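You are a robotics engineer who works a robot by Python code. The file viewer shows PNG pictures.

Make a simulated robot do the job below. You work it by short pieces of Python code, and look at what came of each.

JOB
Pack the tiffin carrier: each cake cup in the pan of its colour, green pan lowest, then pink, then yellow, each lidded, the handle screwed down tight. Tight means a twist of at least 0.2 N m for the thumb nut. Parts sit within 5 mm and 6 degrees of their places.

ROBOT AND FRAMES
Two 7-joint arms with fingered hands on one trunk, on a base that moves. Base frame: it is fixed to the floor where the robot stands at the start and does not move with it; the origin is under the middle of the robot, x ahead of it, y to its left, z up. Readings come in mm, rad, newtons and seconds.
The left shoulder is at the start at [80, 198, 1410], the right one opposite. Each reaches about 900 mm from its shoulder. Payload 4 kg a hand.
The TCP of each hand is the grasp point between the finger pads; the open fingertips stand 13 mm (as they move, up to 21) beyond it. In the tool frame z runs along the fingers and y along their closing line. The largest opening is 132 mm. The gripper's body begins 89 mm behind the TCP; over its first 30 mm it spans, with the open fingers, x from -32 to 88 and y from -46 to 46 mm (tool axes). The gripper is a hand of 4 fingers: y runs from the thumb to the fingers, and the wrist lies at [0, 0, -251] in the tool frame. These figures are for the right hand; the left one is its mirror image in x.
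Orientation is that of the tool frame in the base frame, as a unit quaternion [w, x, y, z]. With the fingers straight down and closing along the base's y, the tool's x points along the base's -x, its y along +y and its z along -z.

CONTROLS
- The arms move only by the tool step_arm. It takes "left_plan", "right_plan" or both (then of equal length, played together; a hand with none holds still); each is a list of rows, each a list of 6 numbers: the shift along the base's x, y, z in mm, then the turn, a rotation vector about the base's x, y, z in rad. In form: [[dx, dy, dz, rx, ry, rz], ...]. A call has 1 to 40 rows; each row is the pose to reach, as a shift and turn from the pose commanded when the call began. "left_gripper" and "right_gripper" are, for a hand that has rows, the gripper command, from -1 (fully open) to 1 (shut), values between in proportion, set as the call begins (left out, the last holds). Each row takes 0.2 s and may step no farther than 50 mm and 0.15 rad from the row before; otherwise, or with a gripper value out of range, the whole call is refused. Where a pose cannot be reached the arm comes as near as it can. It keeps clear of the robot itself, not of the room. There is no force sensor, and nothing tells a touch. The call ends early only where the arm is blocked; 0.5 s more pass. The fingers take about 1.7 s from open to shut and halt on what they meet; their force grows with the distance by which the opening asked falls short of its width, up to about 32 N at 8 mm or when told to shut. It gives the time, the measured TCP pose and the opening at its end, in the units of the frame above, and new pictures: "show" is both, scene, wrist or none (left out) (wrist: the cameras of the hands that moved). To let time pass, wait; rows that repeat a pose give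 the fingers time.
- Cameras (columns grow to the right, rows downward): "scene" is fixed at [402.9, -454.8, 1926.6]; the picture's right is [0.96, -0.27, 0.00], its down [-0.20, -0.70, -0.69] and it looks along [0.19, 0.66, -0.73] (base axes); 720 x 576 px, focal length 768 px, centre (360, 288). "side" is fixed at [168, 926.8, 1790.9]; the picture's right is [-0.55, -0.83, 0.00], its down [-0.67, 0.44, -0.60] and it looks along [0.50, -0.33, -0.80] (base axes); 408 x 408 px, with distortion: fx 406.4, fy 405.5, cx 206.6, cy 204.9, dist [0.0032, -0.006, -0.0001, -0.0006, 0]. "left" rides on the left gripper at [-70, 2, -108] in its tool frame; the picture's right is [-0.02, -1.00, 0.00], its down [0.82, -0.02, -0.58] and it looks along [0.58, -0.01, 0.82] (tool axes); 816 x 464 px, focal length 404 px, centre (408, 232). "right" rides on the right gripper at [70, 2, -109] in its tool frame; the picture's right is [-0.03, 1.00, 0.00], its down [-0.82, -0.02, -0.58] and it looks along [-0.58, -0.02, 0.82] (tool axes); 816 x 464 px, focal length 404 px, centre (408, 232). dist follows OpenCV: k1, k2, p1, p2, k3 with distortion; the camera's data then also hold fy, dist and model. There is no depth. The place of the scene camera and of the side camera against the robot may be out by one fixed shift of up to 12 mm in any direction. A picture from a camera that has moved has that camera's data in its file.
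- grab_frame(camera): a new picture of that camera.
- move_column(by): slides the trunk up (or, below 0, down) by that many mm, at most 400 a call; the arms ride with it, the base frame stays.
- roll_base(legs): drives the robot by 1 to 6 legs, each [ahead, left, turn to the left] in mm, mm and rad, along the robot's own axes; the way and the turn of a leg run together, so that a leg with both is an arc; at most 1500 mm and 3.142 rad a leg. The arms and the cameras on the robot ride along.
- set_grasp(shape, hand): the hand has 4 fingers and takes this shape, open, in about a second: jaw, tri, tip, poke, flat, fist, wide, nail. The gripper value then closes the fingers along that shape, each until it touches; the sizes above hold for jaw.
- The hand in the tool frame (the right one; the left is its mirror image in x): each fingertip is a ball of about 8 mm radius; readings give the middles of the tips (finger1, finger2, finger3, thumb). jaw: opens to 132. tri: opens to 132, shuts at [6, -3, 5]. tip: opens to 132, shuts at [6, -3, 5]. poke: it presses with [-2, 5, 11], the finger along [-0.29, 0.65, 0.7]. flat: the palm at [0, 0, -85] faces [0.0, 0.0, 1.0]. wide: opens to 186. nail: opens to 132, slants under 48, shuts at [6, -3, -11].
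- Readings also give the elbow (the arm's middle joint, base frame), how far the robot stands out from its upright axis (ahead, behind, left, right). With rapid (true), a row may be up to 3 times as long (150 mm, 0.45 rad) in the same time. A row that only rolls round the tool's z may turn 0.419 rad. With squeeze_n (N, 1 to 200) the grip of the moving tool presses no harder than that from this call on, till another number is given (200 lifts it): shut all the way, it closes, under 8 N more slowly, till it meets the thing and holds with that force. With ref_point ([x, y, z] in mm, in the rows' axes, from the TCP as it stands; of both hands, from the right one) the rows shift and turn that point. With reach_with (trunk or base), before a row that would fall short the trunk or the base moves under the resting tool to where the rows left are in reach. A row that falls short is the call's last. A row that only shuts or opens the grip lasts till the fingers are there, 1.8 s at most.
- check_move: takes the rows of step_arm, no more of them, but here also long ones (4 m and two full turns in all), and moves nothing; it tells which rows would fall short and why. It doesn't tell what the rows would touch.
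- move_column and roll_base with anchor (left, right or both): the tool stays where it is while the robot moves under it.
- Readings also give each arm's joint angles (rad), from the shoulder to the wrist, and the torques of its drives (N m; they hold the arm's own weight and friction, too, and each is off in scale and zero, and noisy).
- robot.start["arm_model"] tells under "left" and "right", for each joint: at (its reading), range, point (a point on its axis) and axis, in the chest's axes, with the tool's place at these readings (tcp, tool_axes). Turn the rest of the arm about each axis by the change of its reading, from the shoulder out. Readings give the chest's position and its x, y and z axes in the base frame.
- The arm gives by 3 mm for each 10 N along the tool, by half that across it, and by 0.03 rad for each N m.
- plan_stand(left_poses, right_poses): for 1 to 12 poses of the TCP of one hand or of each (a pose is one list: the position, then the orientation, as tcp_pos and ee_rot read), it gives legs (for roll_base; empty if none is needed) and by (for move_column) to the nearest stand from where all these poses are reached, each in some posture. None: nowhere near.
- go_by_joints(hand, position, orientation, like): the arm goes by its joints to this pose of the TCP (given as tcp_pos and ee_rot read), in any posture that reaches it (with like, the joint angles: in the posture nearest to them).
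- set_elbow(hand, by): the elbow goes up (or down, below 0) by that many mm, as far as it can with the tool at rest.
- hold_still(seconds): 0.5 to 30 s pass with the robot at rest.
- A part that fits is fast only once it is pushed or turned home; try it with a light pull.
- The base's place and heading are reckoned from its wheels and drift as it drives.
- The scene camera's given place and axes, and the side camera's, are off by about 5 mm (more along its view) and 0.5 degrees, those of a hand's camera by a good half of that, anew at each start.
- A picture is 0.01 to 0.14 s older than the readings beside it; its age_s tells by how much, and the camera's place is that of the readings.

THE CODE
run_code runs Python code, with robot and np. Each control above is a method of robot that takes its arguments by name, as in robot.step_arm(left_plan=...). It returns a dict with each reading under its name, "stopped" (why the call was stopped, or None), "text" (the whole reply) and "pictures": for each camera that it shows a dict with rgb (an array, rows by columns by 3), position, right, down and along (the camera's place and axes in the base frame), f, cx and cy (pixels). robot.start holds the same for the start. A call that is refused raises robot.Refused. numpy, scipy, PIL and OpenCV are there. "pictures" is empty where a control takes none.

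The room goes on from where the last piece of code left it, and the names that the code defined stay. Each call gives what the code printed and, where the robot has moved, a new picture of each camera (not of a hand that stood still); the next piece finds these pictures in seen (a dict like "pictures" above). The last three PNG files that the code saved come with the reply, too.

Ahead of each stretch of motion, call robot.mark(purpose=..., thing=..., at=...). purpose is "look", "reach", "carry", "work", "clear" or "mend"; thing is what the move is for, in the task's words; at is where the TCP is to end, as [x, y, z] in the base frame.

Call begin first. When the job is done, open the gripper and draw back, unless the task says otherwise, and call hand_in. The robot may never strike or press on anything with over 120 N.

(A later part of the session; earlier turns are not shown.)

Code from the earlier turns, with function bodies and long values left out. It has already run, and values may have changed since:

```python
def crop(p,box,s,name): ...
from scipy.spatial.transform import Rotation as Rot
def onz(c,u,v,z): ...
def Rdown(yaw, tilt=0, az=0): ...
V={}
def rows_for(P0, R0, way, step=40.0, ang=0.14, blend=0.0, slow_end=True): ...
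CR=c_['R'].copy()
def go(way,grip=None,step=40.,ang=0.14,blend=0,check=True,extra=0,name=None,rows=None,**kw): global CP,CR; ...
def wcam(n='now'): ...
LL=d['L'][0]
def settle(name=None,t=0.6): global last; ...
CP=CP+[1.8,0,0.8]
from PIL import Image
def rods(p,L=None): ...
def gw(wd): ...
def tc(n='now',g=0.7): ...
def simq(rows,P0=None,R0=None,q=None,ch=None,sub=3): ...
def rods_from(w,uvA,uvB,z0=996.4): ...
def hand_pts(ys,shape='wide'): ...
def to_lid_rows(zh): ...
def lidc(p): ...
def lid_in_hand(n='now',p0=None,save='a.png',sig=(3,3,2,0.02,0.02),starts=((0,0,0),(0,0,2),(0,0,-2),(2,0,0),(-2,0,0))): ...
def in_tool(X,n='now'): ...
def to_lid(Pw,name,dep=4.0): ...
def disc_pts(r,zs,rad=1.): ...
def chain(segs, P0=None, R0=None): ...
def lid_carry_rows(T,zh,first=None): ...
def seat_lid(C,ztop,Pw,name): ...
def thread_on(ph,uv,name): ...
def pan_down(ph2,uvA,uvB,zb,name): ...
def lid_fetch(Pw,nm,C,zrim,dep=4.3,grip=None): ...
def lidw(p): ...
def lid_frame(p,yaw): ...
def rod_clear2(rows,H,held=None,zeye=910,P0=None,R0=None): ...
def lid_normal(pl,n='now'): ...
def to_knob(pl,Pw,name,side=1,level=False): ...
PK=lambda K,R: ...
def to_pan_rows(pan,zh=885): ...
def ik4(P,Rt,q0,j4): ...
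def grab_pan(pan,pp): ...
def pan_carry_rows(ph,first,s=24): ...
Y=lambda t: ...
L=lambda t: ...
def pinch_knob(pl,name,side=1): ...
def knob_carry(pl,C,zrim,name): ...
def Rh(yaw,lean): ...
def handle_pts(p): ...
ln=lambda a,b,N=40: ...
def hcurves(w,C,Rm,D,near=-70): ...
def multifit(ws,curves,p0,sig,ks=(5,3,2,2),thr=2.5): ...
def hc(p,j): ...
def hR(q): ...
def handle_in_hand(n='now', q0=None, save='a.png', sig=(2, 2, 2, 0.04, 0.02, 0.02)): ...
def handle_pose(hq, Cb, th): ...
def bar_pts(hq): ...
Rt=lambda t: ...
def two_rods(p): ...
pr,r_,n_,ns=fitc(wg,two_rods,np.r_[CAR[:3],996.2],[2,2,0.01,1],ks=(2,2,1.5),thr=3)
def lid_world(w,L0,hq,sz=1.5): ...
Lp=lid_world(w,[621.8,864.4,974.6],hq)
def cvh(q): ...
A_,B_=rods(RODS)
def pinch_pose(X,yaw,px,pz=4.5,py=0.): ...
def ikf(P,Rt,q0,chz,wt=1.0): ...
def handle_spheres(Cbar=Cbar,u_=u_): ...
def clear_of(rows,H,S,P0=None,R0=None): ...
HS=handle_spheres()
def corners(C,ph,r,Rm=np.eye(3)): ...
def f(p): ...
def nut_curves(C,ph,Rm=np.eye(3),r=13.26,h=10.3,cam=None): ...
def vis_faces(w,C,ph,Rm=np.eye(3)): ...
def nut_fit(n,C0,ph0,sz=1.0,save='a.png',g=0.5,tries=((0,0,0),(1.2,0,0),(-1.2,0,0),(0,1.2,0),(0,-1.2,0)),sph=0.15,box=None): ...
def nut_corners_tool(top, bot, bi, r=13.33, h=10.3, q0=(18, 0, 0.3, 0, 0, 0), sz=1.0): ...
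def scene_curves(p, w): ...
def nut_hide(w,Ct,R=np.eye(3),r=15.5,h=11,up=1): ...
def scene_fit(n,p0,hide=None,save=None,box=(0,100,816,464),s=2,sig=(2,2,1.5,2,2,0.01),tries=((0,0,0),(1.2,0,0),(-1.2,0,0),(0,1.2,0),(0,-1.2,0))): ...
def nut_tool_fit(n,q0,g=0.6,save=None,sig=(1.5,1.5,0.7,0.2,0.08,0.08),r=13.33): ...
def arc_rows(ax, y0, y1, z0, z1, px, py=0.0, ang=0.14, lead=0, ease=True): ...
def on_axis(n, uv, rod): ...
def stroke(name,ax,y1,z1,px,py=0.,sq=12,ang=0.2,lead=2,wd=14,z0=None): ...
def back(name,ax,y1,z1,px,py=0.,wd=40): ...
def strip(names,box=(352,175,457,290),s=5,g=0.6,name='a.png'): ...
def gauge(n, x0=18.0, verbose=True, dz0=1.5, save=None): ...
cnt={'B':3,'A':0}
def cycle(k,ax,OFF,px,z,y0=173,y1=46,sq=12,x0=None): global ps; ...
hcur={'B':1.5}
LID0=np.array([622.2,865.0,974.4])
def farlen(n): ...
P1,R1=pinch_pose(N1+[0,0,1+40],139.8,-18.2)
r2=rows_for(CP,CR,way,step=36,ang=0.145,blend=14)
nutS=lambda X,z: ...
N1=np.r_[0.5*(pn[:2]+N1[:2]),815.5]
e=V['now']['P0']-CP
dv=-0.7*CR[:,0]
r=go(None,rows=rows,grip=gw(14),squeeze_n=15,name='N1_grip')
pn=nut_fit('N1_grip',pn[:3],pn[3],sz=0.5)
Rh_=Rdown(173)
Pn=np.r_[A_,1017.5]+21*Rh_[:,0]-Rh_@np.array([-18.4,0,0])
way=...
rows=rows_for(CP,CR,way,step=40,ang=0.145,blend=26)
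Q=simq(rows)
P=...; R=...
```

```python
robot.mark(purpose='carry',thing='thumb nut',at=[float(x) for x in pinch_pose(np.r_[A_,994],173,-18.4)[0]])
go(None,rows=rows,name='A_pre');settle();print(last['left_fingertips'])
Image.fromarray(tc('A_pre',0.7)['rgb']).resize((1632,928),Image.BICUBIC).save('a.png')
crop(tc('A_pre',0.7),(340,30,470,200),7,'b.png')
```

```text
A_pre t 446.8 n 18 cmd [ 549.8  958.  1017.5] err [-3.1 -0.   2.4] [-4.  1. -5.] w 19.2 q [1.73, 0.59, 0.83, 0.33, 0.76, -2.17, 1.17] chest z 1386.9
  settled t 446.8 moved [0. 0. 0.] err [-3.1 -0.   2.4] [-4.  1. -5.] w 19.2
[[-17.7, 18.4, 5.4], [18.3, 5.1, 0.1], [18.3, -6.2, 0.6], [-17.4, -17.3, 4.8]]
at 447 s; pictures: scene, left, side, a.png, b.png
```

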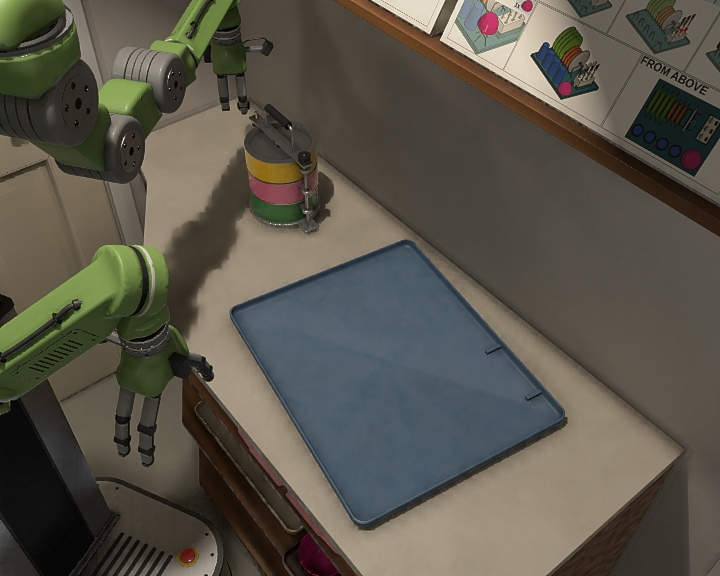

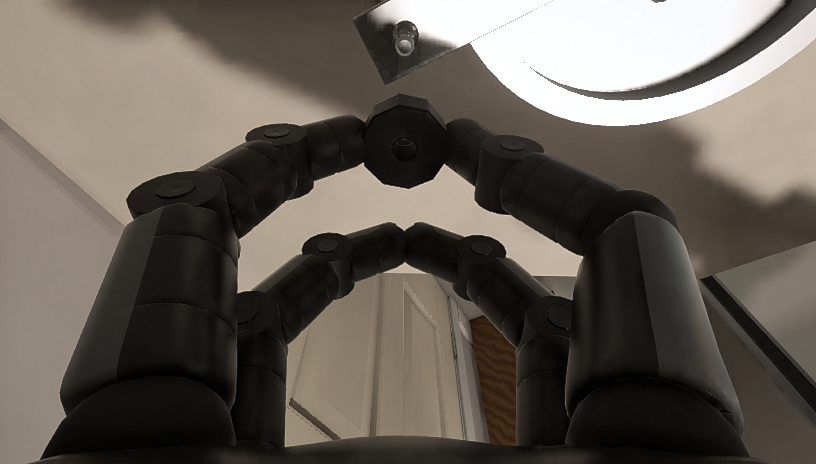

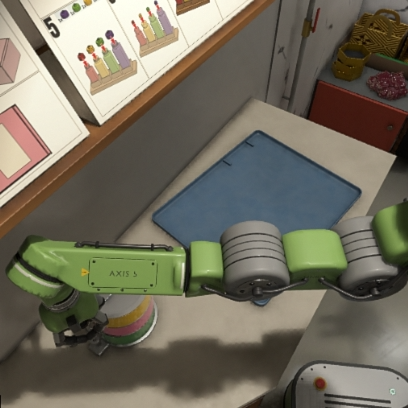

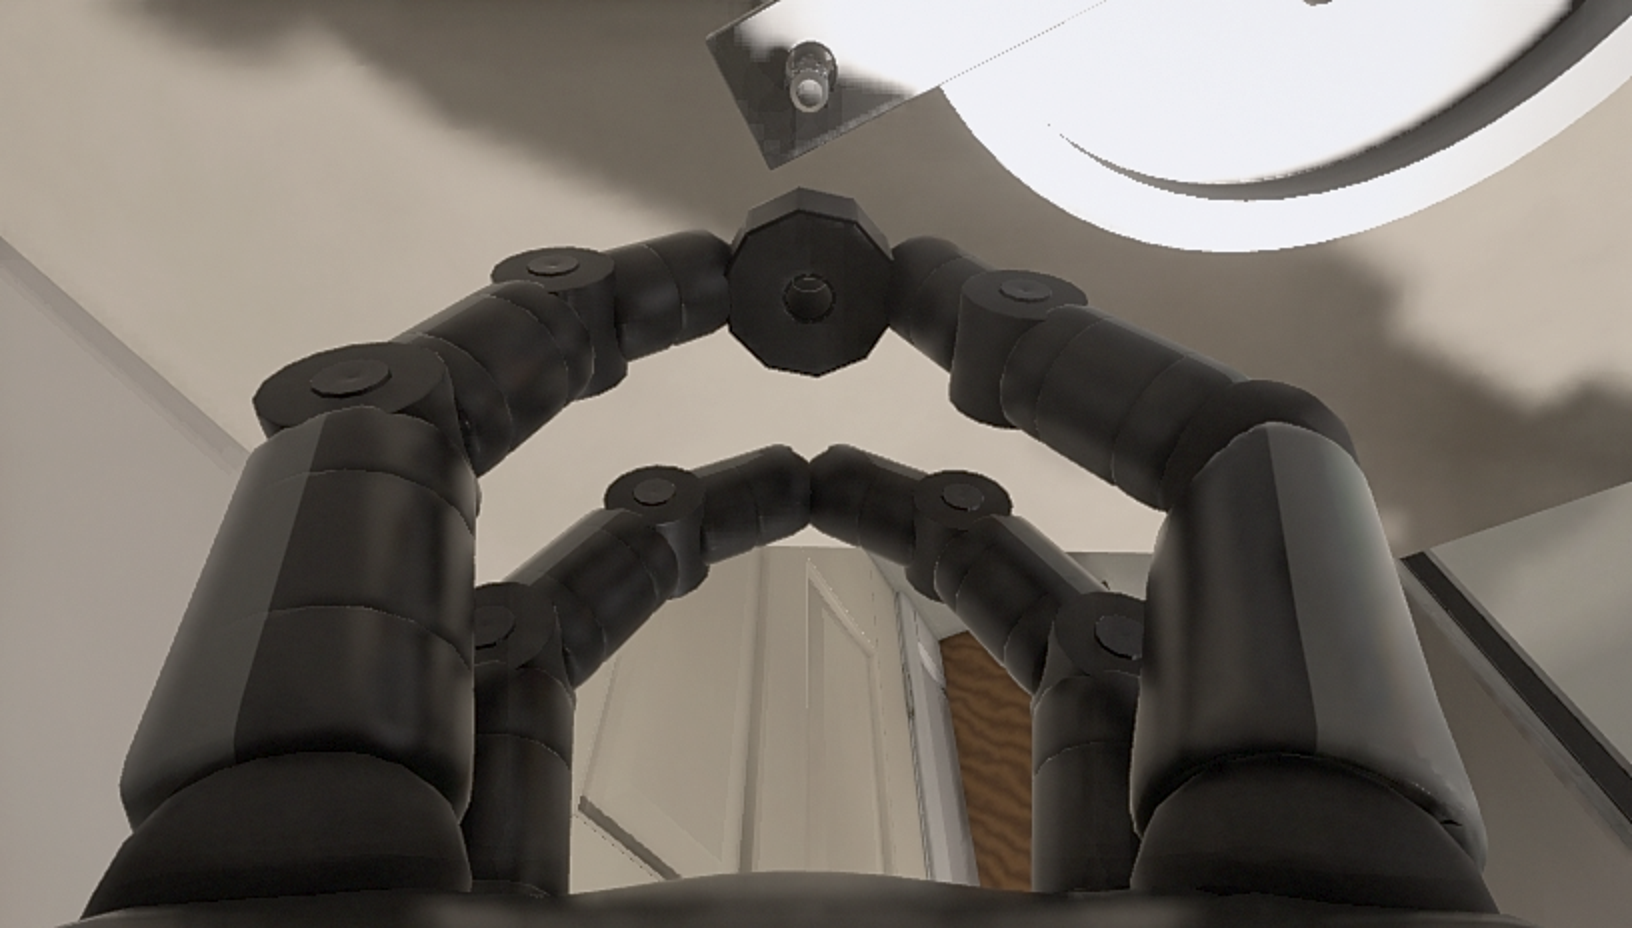

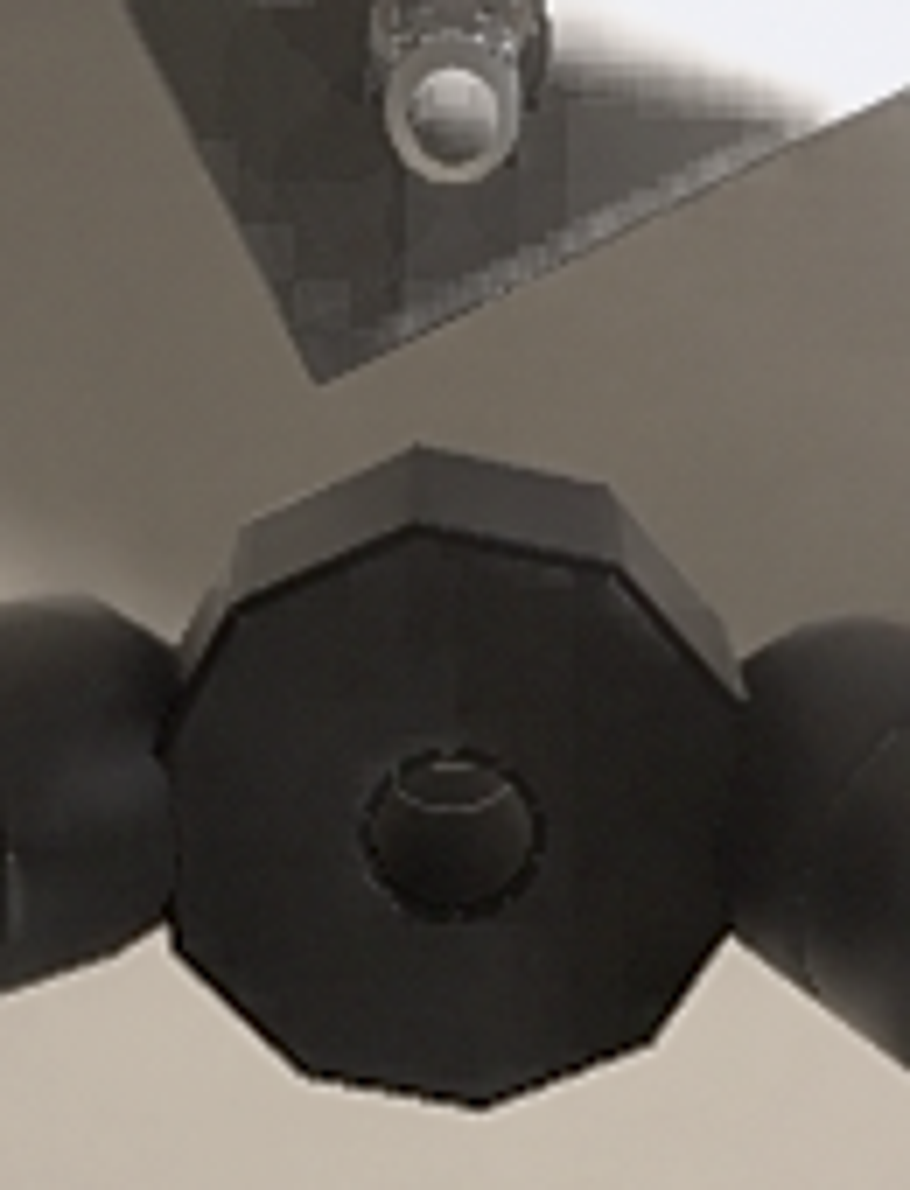

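```python
top=np.array([(420,525),(617,567),(748,712),(745,908),(655,1046),(481,1109),(306,1077),(171,950),(156,755),(236,607)])/7+[340,30]
bot=np.array([(418,445),(608,486),(243,523)])/7+[340,30]
nqA=nut_corners_tool(top,bot,[0,1,9],q0=(-18,0,1.2,0,0,0),sz=0.7)
w=wcam('A_pre');Nw=w['P']+w['R']@nqA[:3]
pA0=np.r_[LID0,620.9,864.4,np.radians(109.7)]
pA=scene_fit('A_pre',pA0,nut_hide(w,Nw),'a.png',(320,0,816,200),3)
AOFF=np.r_[rods(pr)[0],pr[3]]-Lp;print('AOFF',AOFF)
for z in(995.5,996,996.5,pA[2]+21.6):
    X=onz(w,404.6,46.4,z);print(X,'rod-lid',X-pA[:3],'tool',in_tool(X,'A_pre'))
Rm=Rot.from_rotvec([nqA[4],nqA[5],0]).as_matrix();print('nut top',Nw,'bottom',w['P']+w['R']@(nqA[:3]+15*Rm[:,2]))
```

```text
nut in hand [-18.08   0.33   0.82] [-6.4 -0.7  0.6] 0.76
  lid [622.06 865.42 975.89] bar [621.71 865.48] 110.25 0.16 120 [49, 39, 0, 0, 24, 12, 0, 0, 3, 0]
AOFF [-33.28  88.32  21.61]
[588.48 953.46 995.5 ] rod-lid [-33.58  88.03  19.61] tool [-41.99   0.89  24.37]
[588.57 953.44 996.  ] rod-lid [-33.48  88.02  20.11] tool [-42.08   0.89  23.87]
[588.67 953.43 996.5 ] rod-lid [-33.39  88.01  20.61] tool [-42.18   0.89  23.37]
[588.86 953.41 997.49] rod-lid [-33.2   87.99  21.6 ] tool [-42.37   0.89  22.37]
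nut top [ 564.71  956.03 1019.05] bottom [ 564.57  956.17 1004.05]
at 447 s; pictures: a.png
```

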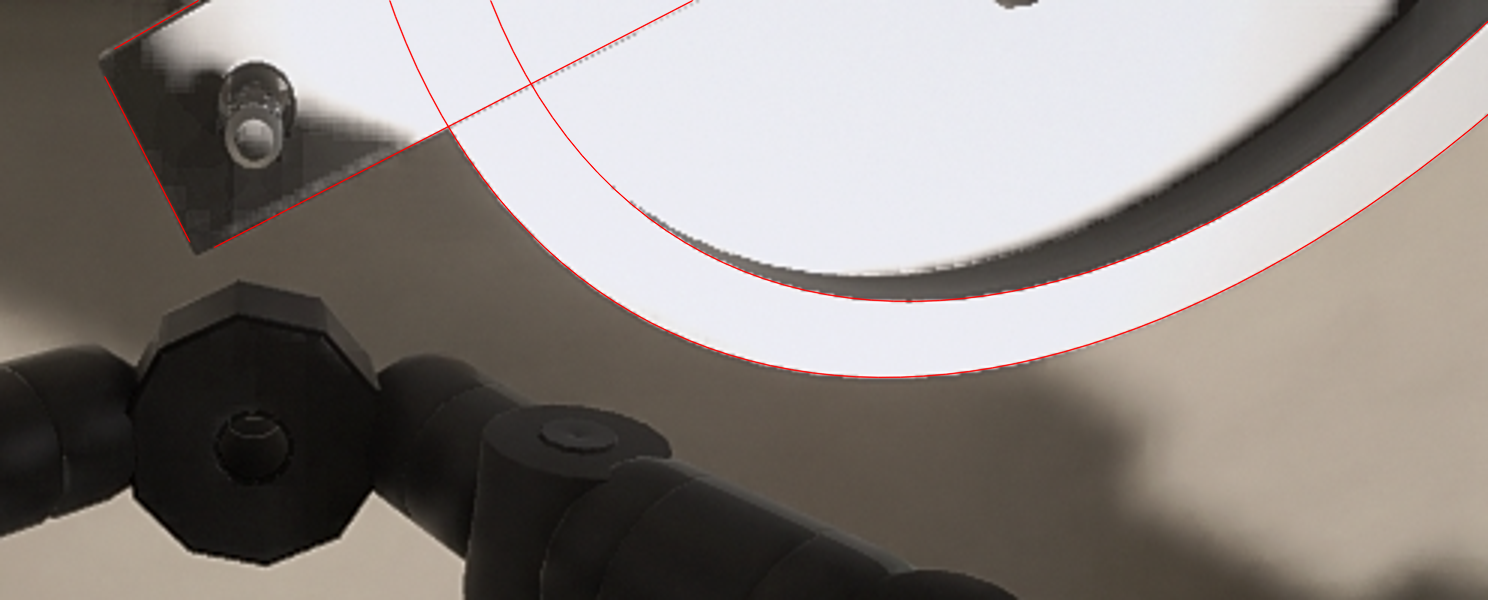

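```python
AOFF=np.array([-33.2,88.0,21.6]);e=V['A_pre']['P0']-CP;Nb=w['P']+w['R']@(nqA[:3]+15*Rm[:,2])
dP=pA[:3]+AOFF+[0,0,3.0]-Nb+0.5*e;print(dP)
go([(CP+dP,CR)],step=10,name='A_over');settle()
w=wcam('A_over');Nw=w['P']+w['R']@nqA[:3];Nb=w['P']+w['R']@(nqA[:3]+15*Rm[:,2])
pA1=scene_fit('A_over',pA,nut_hide(w,Nw),'a.png',(320,0,816,230),3)
hole=lambda p:p[3:5]+LL*np.array([np.cos(p[5]),np.sin(p[5])])
print('nut bottom-rod',Nb-pA1[:3]-AOFF,'by bar',Nb[:2]-hole(pA1)-((pA[:3]+AOFF)[:2]-hole(pA)))
crop(tc('A_over',0.7),(340,30,470,200),7,'b.png')
```

```text
[22.74 -2.75 -2.37]
A_over t 448.0 n 4 cmd [ 572.6  955.3 1015.1] err [-1.7 -0.1  1.1] [ 4.  2. -4.] w 19.5 q [1.69, 0.65, 0.76, 0.31, 0.72, -2.12, 1.18] chest z 1386.3
  settled t 448.0 moved [0. 0. 0.] err [-1.7 -0.1  1.1] [ 4.  2. -4.] w 19.5
  lid [621.72 865.25 974.42] bar [621.24 865.61] 110.36 0.2 170 [39, 53, 24, 24, 27, 2, 0, 0, 19, 0]
nut bottom-rod [0.13 0.19 4.39] by bar [ 0.43 -0.05]
at 448 s; pictures: scene, left, side, a.png, b.png
```

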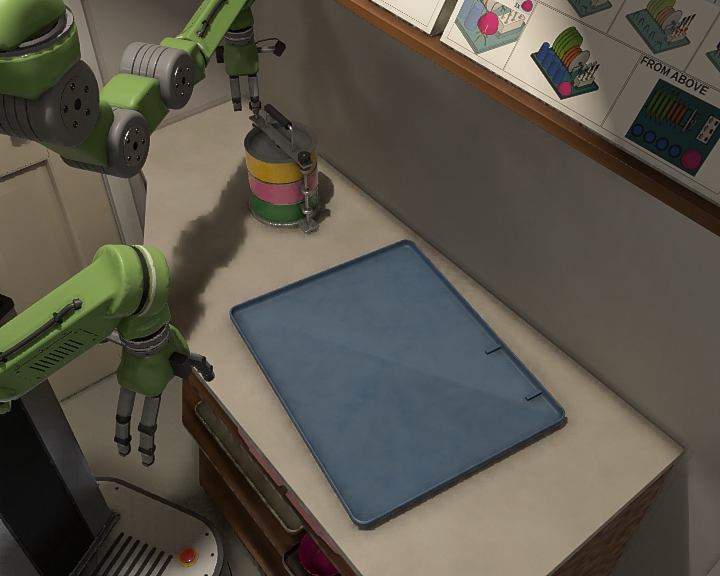

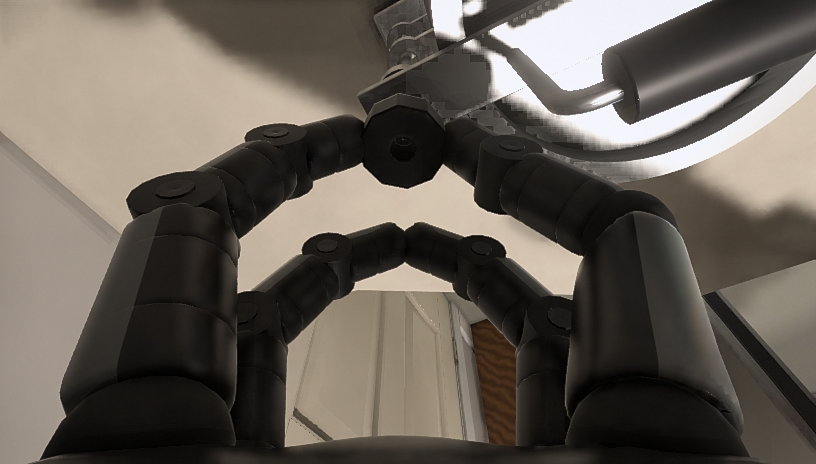

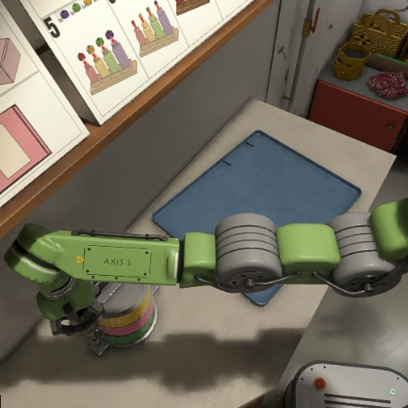

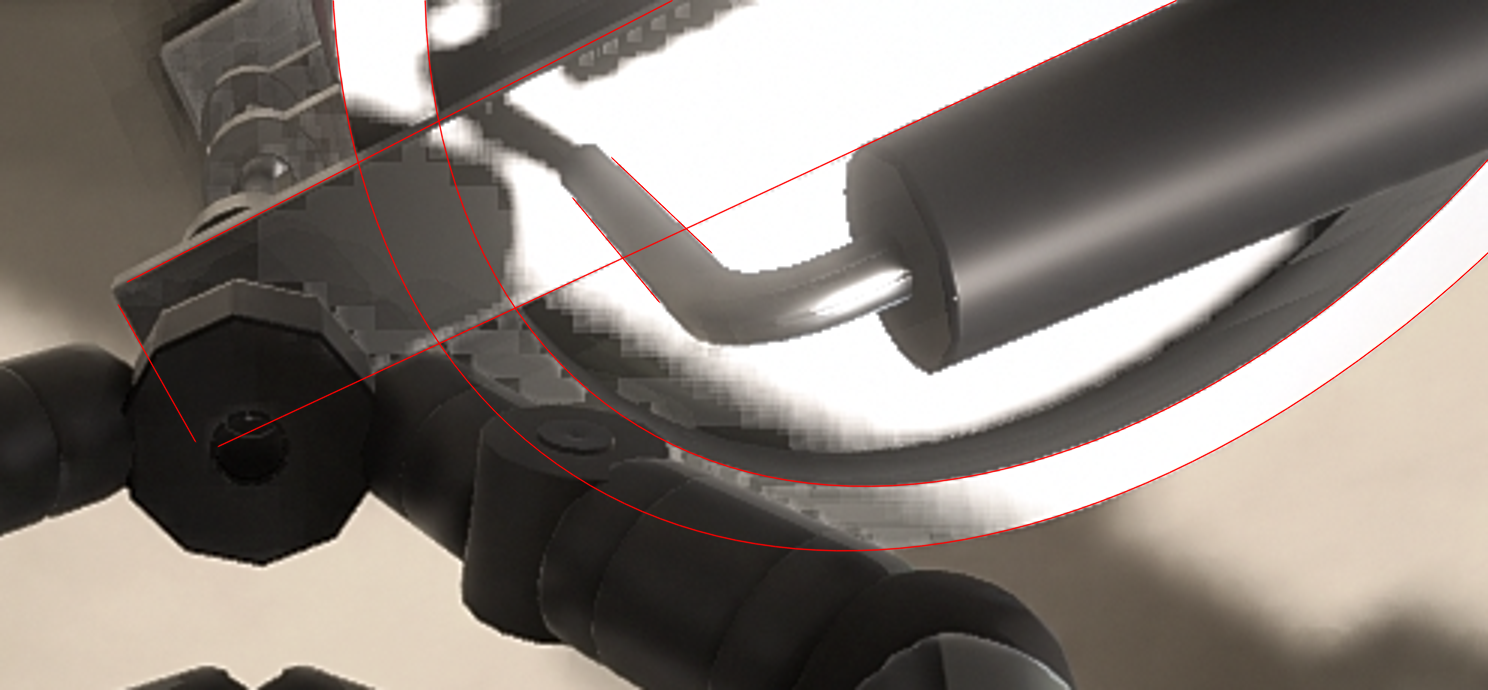

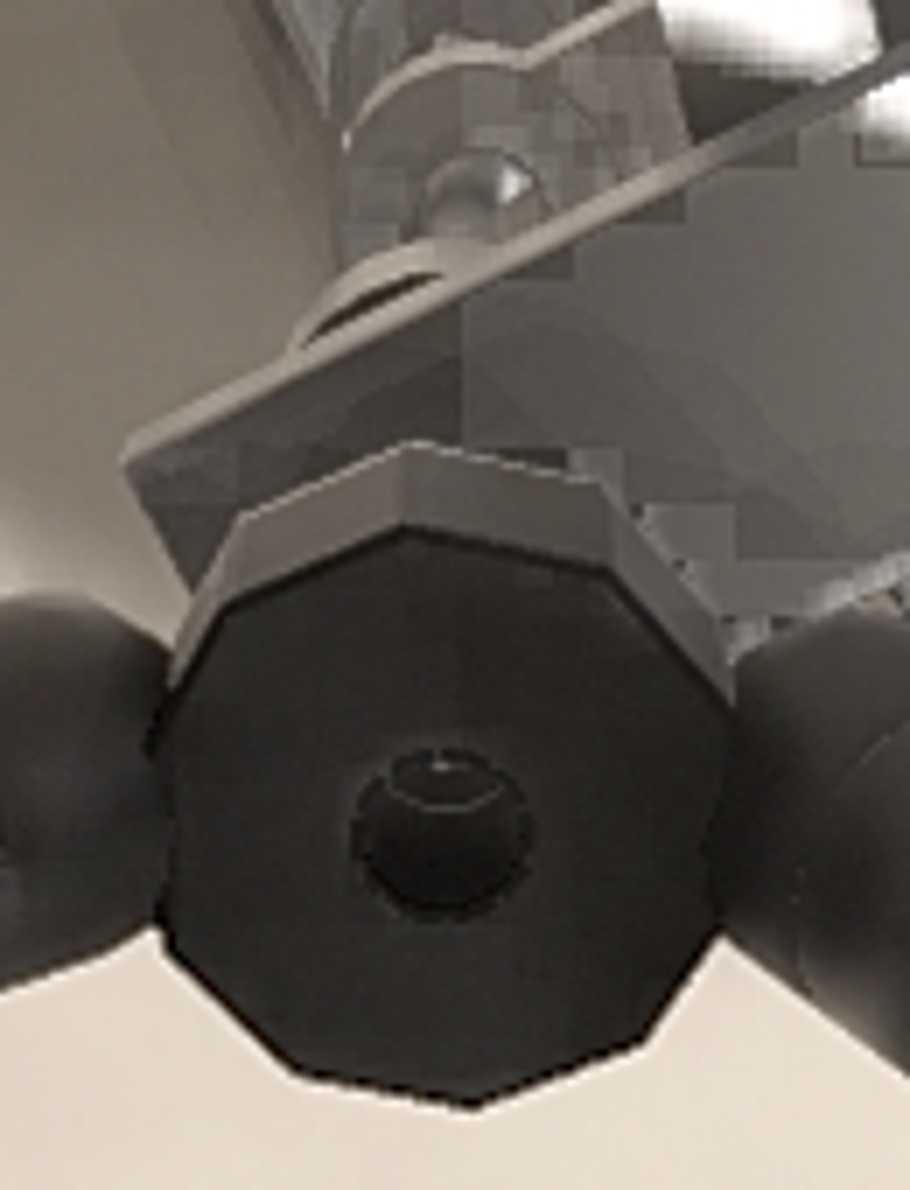

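```python
tq0=V['now']['tq'].copy()
rows=chain([([(CP+[-0.9,-0.4,-2.5],CR)],dict(step=2.5,slow_end=False)),([(CP+[-0.9,-0.4,-7],CR)],dict(step=1.5,slow_end=False))])
go(None,rows=rows,name='A_on');print('dtq',V['now']['tq']-tq0,last['left_fingertips'])
w=wcam('A_on');Nw=w['P']+w['R']@nqA[:3];Nb=w['P']+w['R']@(nqA[:3]+15*Rm[:,2])
pA1=scene_fit('A_on',pA1,nut_hide(w,Nw));print('nut bottom-rod',Nb-pA1[:3]-AOFF)
strip(['A_over','A_on'],box=(345,70,465,200),s=6,g=0.7)
```

```text
A_on t 449.6 n 6 cmd [ 571.7  954.9 1008.1] err [-0.8 -0.4  1.7] [ 2.  1. -4.] w 19.5 q [1.69, 0.64, 0.74, 0.31, 0.71, -2.1, 1.18] chest z 1386.3
dtq [ 0.08  0.07 -0.46  0.04 -0.08  0.13 -0.05] [[-17.7, 18.4, 5.4], [18.3, 5.1, 0.1], [18.3, -6.2, 0.6], [-18.0, -16.8, 3.3]]
  lid [621.56 865.18 975.54] bar [619.69 864.84] 109.37 0.16 161 [35, 43, 24, 24, 29, 1, 0, 0, 30, 0]
nut bottom-rod [ 0.3  -0.41 -3.18]
at 450 s; pictures: scene, left, side, a.png
```

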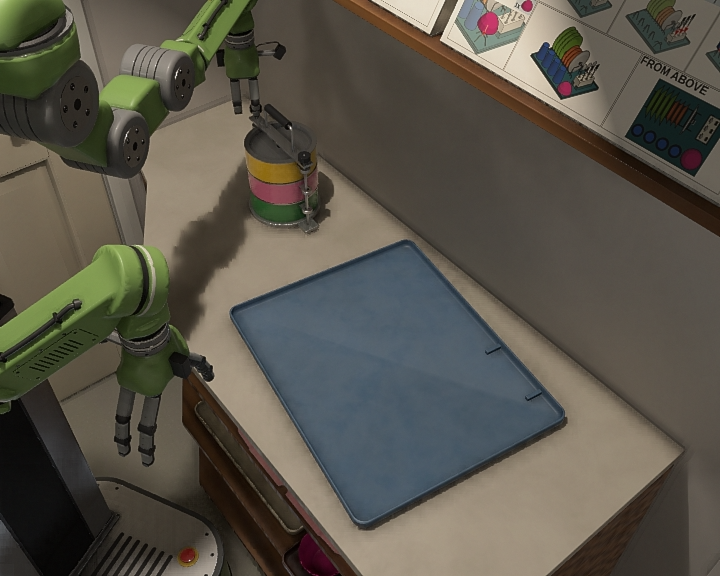

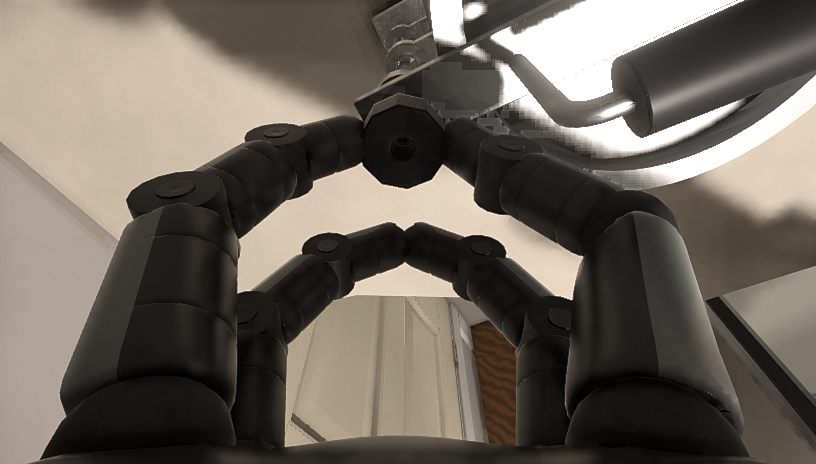

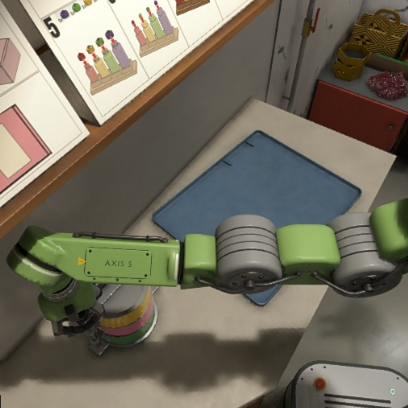

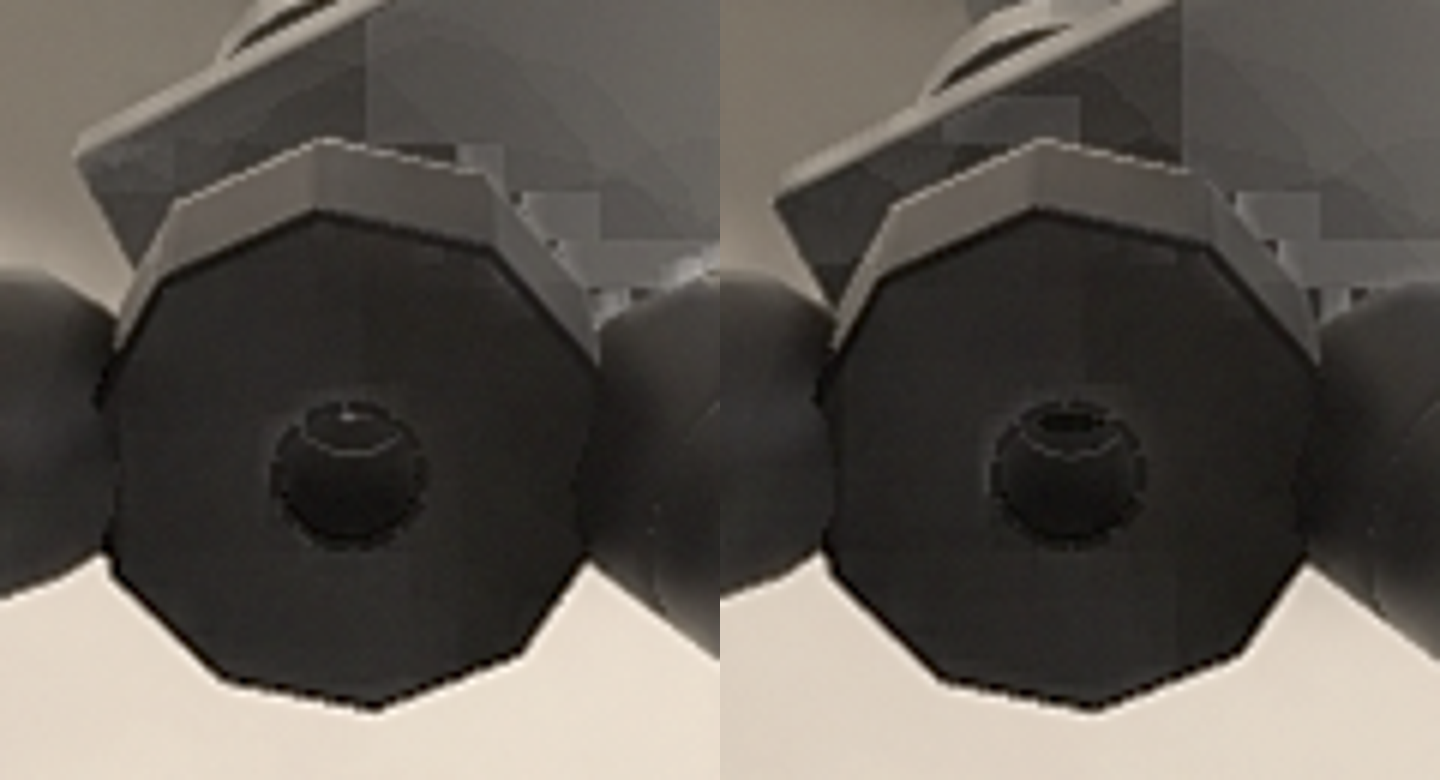

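```python
AXA=np.array([588.9,953.3])
Pt=np.r_[AXA,998.6]-CR@np.array([-18.2,0.4,0]);print(Pt-CP)
tq0=V['now']['tq'].copy()
go([(Pt,CR)],step=2.5,name='A_dn');print('dtq',V['now']['tq']-tq0)
qg,hg=gauge('A_dn',-18.2,dz0=2.5,save='a.png')
print(robot.check_move(left_plan=arc_rows(AXA,173,46,998.4,998,-18.2,0.3,ang=0.14))['text'])
```

```text
[-0.88  0.26 -9.53]
A_dn t 450.8 n 5 cmd [570.8 955.1 998.6] err [-0.1  0.1  1.2] [ 2.  3. -4.] w 19.5 q [1.69, 0.64, 0.72, 0.32, 0.7, -2.07, 1.16] chest z 1386.3
dtq [ 0.14  0.57  0.96  0.71 -0.13 -0.07  0.03]
  A_dn nut [-18.86   0.75  -0.7 ] ph -6.4 101 | over tip 2.45 [-0.    1.96] 31 31
every row is in reach
left fingertips at the last pose, as now bent (base frame): [[601.0, 942.0, 993.0], [616.0, 977.0, 998.0], [609.0, 984.0, 997.0], [576.0, 966.0, 994.0]]
at 451 s; pictures: scene, left, side, a.png
```

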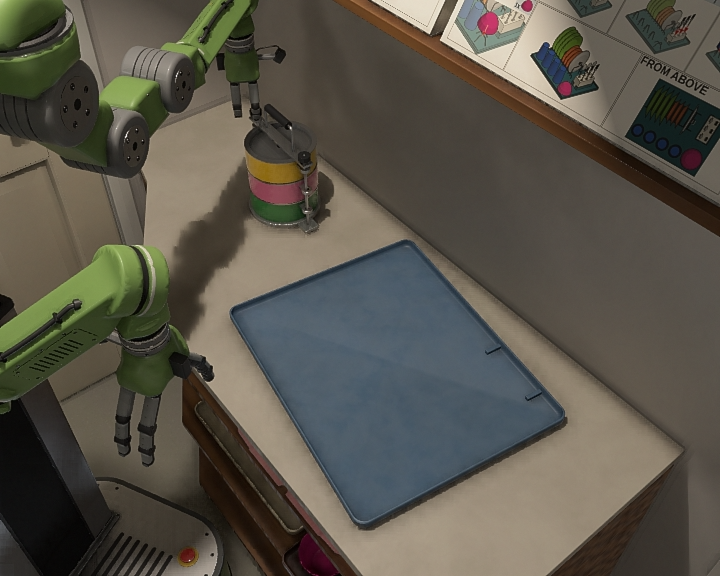

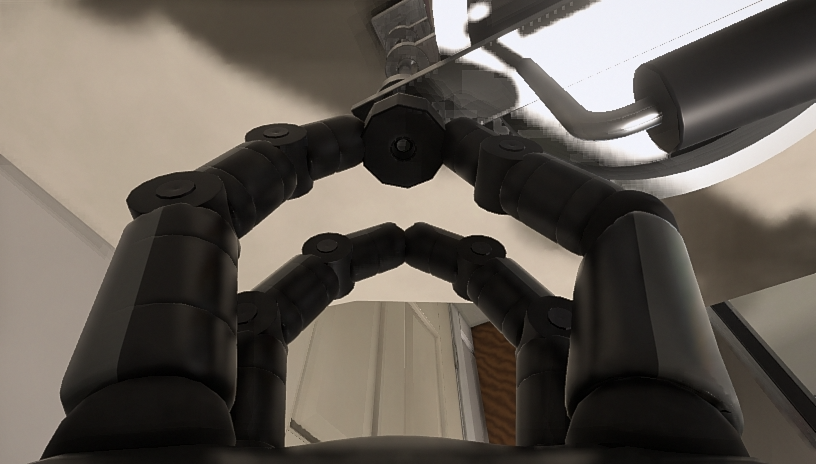

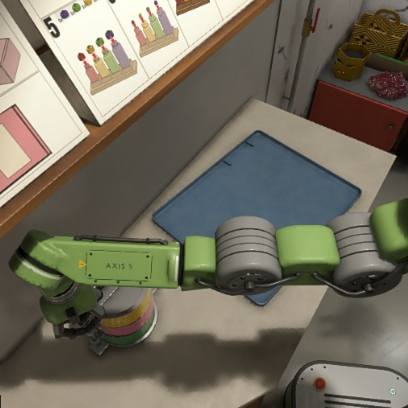

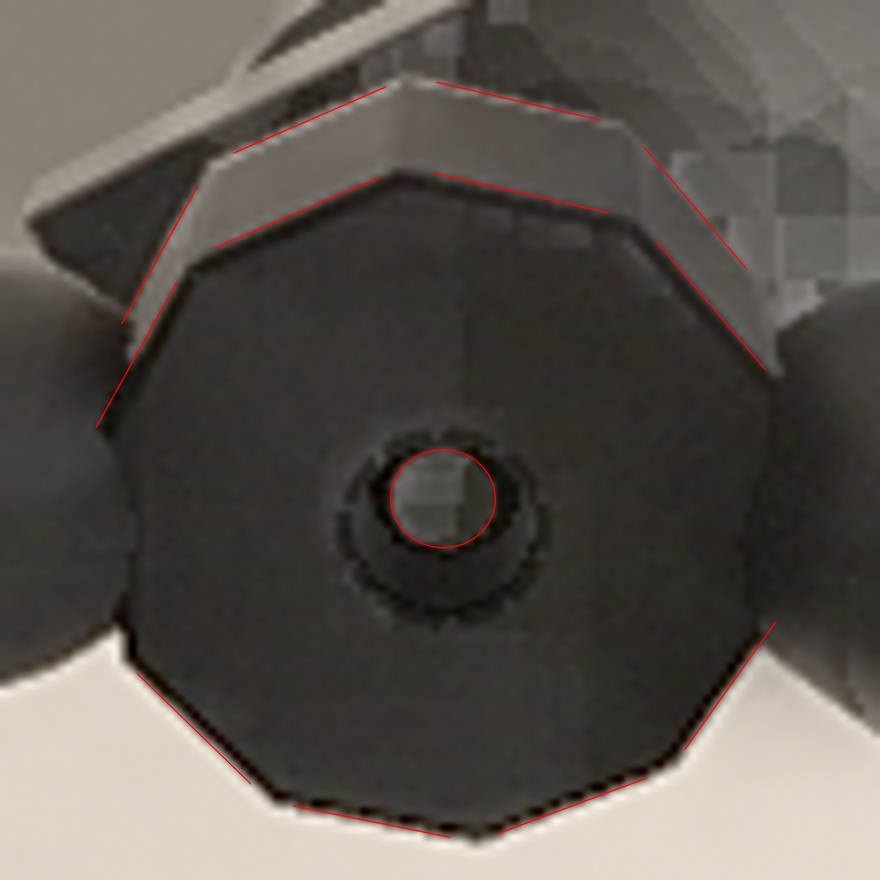

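```python
robot.mark(purpose='work',thing='thumb nut',at=[float(x) for x in pinch_pose(np.r_[AXA,993],46,-18.2)[0]])
stroke('A_t1',AXA,46,997.3,-18.2,0.3,sq=15,ang=0.16,lead=0,z0=997.9)
qg,hg=gauge('A_t1',-18.2,dz0=2.0,save='a.png');cnt['A']=1;hcur['A']=hg
w=wcam('A_t1');pA2=scene_fit('A_t1',pA1,nut_hide(w,pA1[:3]+AOFF+[0,0,2]),'b.png',(0,0,500,260),3)
```

```text
A_t1 t 454.2 n 15 cmd [601.3 966.6 997.3] err [-0.6  0.5  1.6] [-7.  1. -3.] w 19.5 q [1.66, 0.9, 0.29, 0.49, 0.71, -2.08, -1.03] chest z 1386.3
   tq [ 0.19 12.8  13.04  7.28  0.05 -0.33 -0.07] [[-17.7, 18.4, 5.4], [18.3, 5.1, 0.1], [18.3, -6.2, 0.6], [-18.0, -16.8, 3.3]]
  A_t1 nut [-18.67   0.98  -0.98] ph -9.0 100 | over tip 1.96 [-0.02  1.94] 31 31
  lid [622.05 865.4  974.98] bar [620.79 865.25] 109.64 0.2 120 [23, 16, 24, 23, 21, 0, 0, 0, 29, 0]
at 454 s; pictures: scene, left, side, a.png, b.png
```

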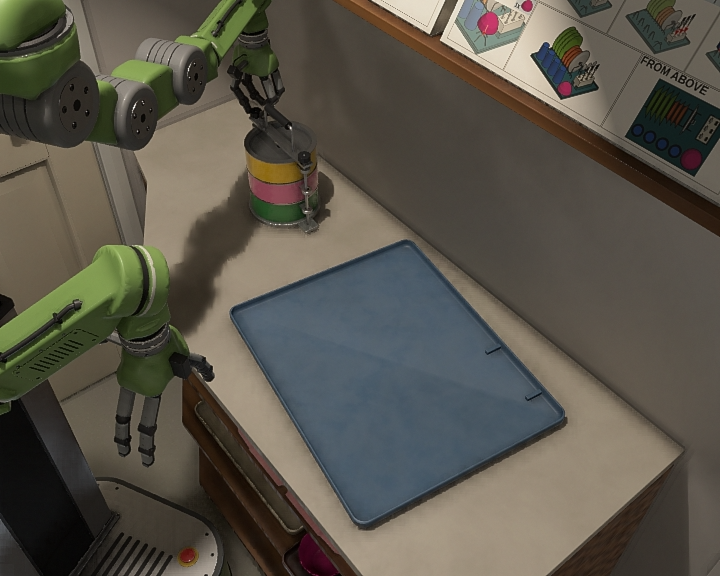

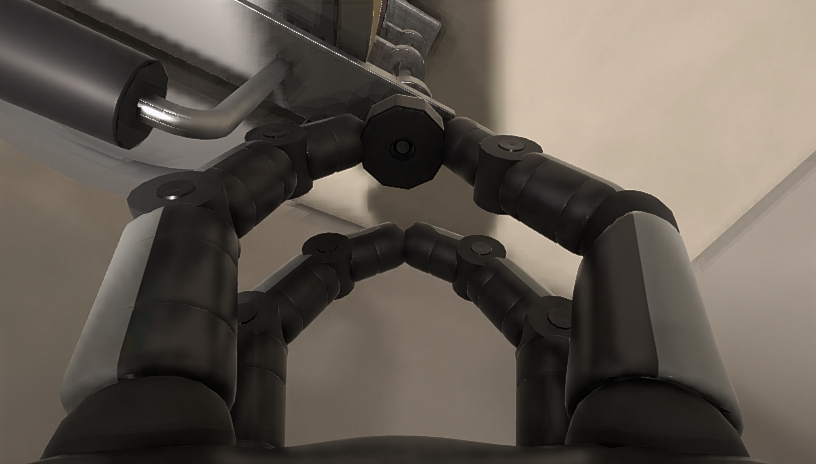

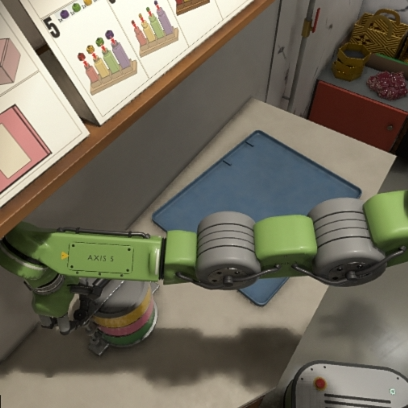

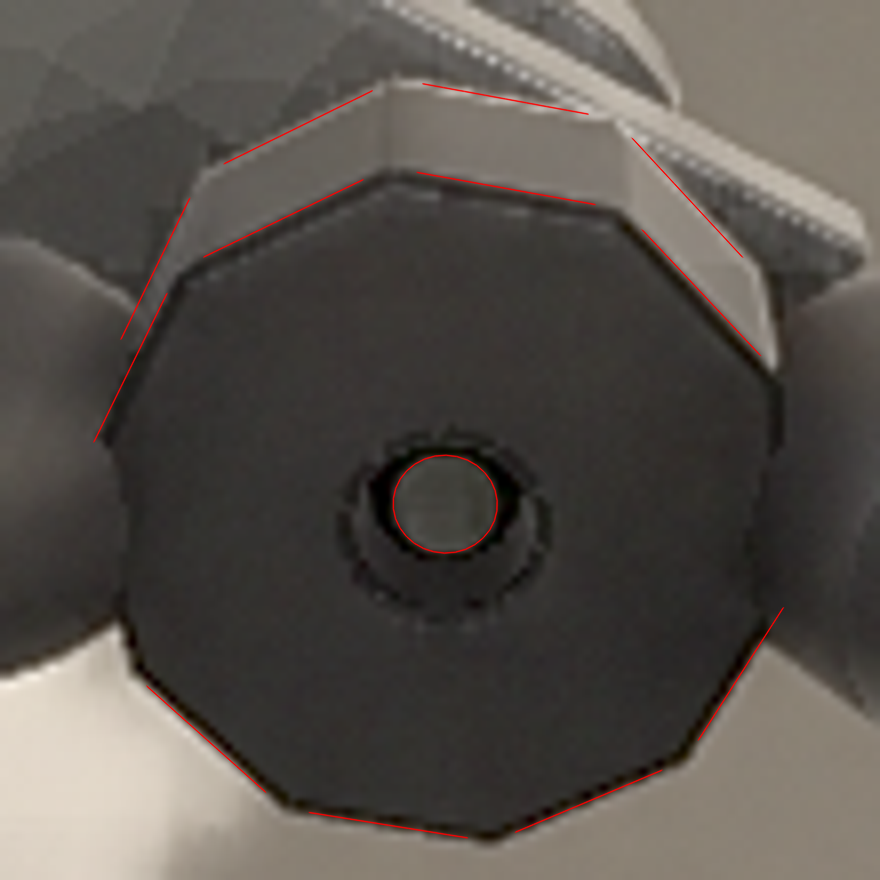

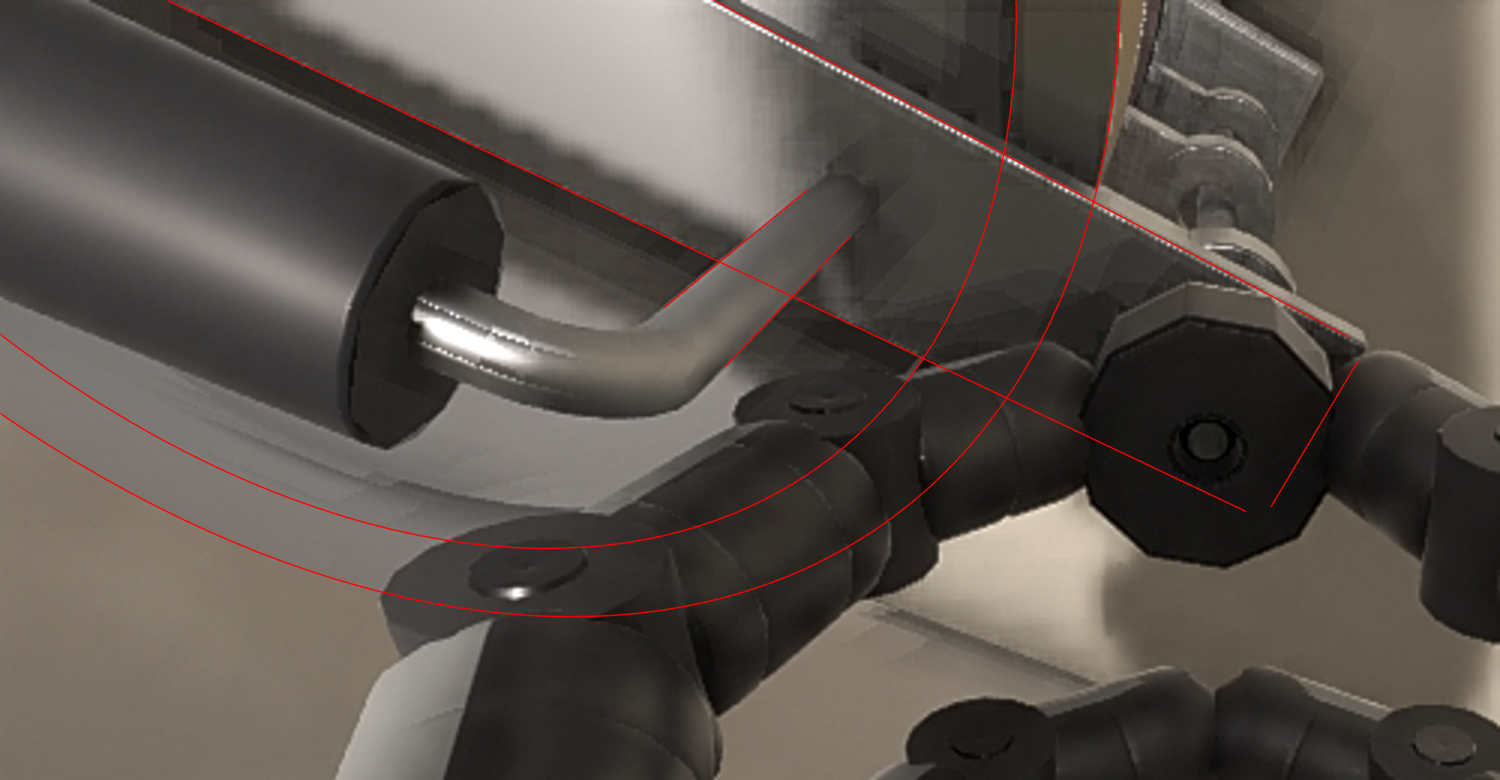

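```python
ps=pA2.copy()
for j in range(4):
    h0=hcur['A'];s_,t7,p=cycle('A',AXA,AOFF,-18.2,995.7+hcur['A'],x0=-18.7)
    if abs(t7)>0.16 or h0-hcur['A']<0.1 or np.linalg.norm((p[:3]-LID0)[:2])>2.2: break
nm=['A_t%d'%i for i in range(max(1,cnt['A']-3),cnt['A']+1)]
strip(nm,box=(350,80,460,200),s=4)
```

```text
A_r1 t 457.6 n 10 cmd [570.8 955.5 997.7] err [-1.1  1.   0.7] [ 4. -1. -2.] w 40.1 q [1.69, 0.64, 0.71, 0.34, 0.7, -2.08, 1.16] chest z 1386.3
   tq [-0.5  13.29 14.39  8.02  0.02  0.06 -0.01]
  A_r1 nut [-19.88  -0.18  -1.25] ph 9.9 101 | over tip 1.83 [0.04 1.99] 31 31
A_t2 t 461.2 n 14 cmd [601.5 966.4 997.3] err [0.5 1.5 1. ] [-4. -1. -3.] w 18.8 q [1.66, 0.91, 0.27, 0.5, 0.71, -2.08, -1.02] chest z 1386.7
   tq [ 0.9  14.6  14.34  7.76 -0.27 -0.36 -0.06] [[-17.8, 18.4, 5.2], [18.1, 6.2, -0.9], [18.2, -5.8, 0.5], [-18.9, -17.9, 5.2]]
  A_t2 nut [-19.77   0.59  -1.34] ph 9.2 102 | over tip 1.67 [-0.05  2.  ] 31 31
  lid [622.09 865.44 975.39] bar [620.89 865.39] 109.56 0.19 118 [21, 15, 24, 24, 20, 0, 0, 0, 25, 0]
  => slip -0.7 j7 -0.06 lid moved [-0.1  0.4  1. ]
A_r2 t 464.7 n 10 cmd [570.8 955.5 997.4] err [-0.4  0.7 -0. ] [2. 1. 0.] w 40.6 q [1.69, 0.65, 0.71, 0.32, 0.7, -2.06, 1.16] chest z 1387.0
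   tq [-0.02 13.74 14.12  8.    0.03  0.08  0.06]
  A_r2 nut [-18.36  -0.28  -1.46] ph -7.5 97 | over tip 1.68 [0.01 2.  ] 31 31
A_t3 t 468.5 n 14 cmd [601.5 966.4 997. ] err [-1.3 -0.1 -0.1] [-1. -1. -5.] w 19.3 q [1.66, 0.89, 0.3, 0.5, 0.71, -2.08, -1.03] chest z 1386.2
   tq [ 1.41 13.58 12.6   6.5  -0.55 -0.63 -0.07] [[-18.0, 17.9, 5.0], [18.2, 6.3, 0.9], [17.3, -5.9, 0.9], [-18.0, -18.4, 5.0]]
  A_t3 nut [-18.29   0.72  -1.68] ph -6.1 89 | over tip 1.27 [-0.04  1.99] 31 31
  lid [621.26 864.69 974.85] bar [620.09 864.71] 109.52 0.21 117 [23, 10, 24, 24, 23, 0, 0, 0, 27, 0]
  => slip 1.5 j7 -0.07 lid moved [-0.9 -0.3  0.4]
A_r3 t 471.9 n 10 cmd [570.8 955.5 997. ] err [-1.6  0.1 -0.1] [-0. -3. -3.] w 40.2 q [1.69, 0.64, 0.68, 0.37, 0.71, -2.09, 1.17] chest z 1387.3
   tq [ 0.47 13.54 14.46  7.58  0.04  0.07  0.02]
  A_r3 nut [-19.7   -0.12  -1.26] ph -22.6 102 | over tip 1.27 [0.03 2.02] 31 31
A_t4 t 475.8 n 14 cmd [601.5 966.4 996.6] err [ 1.2  2.  -0.2] [-8.  1. -4.] w 20.4 q [1.66, 0.92, 0.25, 0.51, 0.71, -2.07, -1.03] chest z 1386.7
   tq [ 0.92 13.57 13.91  7.48 -0.17 -0.74 -0.01] [[-17.5, 17.8, 5.1], [18.3, 5.9, 1.8], [18.2, -5.6, 1.9], [-17.9, -18.1, 5.7]]
  A_t4 nut [-20.79   0.54  -1.61] ph 11.7 92 | over tip 1.0 [-0.03  2.01] 31 31
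  lid [622.14 865.35 974.56] bar [620.91 865.3 ] 109.7 0.25 114 [21, 15, 24, 23, 19, 0, 0, 0, 28, 0]
  => slip -1.8 j7 -0.01 lid moved [-0.1  0.3  0.2]
A_r4 t 479.3 n 10 cmd [570.8 955.5 996.7] err [-1.9  1.1  1.2] [ 4. -4.  2.] w 40.2 q [1.69, 0.64, 0.7, 0.36, 0.71, -2.08, 1.16] chest z 1387.3
   tq [-0.18 12.83 14.19  7.83  0.11 -0.11  0.02]
  A_r4 nut [-20.39  -0.55  -0.85] ph -3.9 108 | over tip 0.98 [0.02 2.02] 31 31
A_t5 t 483.2 n 14 cmd [601.5 966.4 996.3] err [ 0.8  1.2 -0.5] [-7. -1. -8.] w 19.7 q [1.66, 0.9, 0.27, 0.51, 0.71, -2.08, -1.03] chest z 1387.3
   tq [ 1.14 12.63 12.57  6.61 -0.19 -0.95  0.03] [[-18.0, 17.8, 5.2], [17.9, 5.9, 1.1], [17.4, -5.6, 0.6], [-19.3, -18.0, 4.7]]
  A_t5 nut [-19.55   0.56  -1.39] ph -12.3 94 | over tip 0.7 [-0.04  2.03] 31 31
  lid [622.36 865.48 974.03] bar [621.11 865.33] 109.55 0.2 114 [21, 12, 24, 24, 21, 0, 0, 0, 27, 0]
  => slip -8.4 j7 0.03 lid moved [ 0.2  0.5 -0.4]
at 483 s; pictures: scene, side, a.png
```

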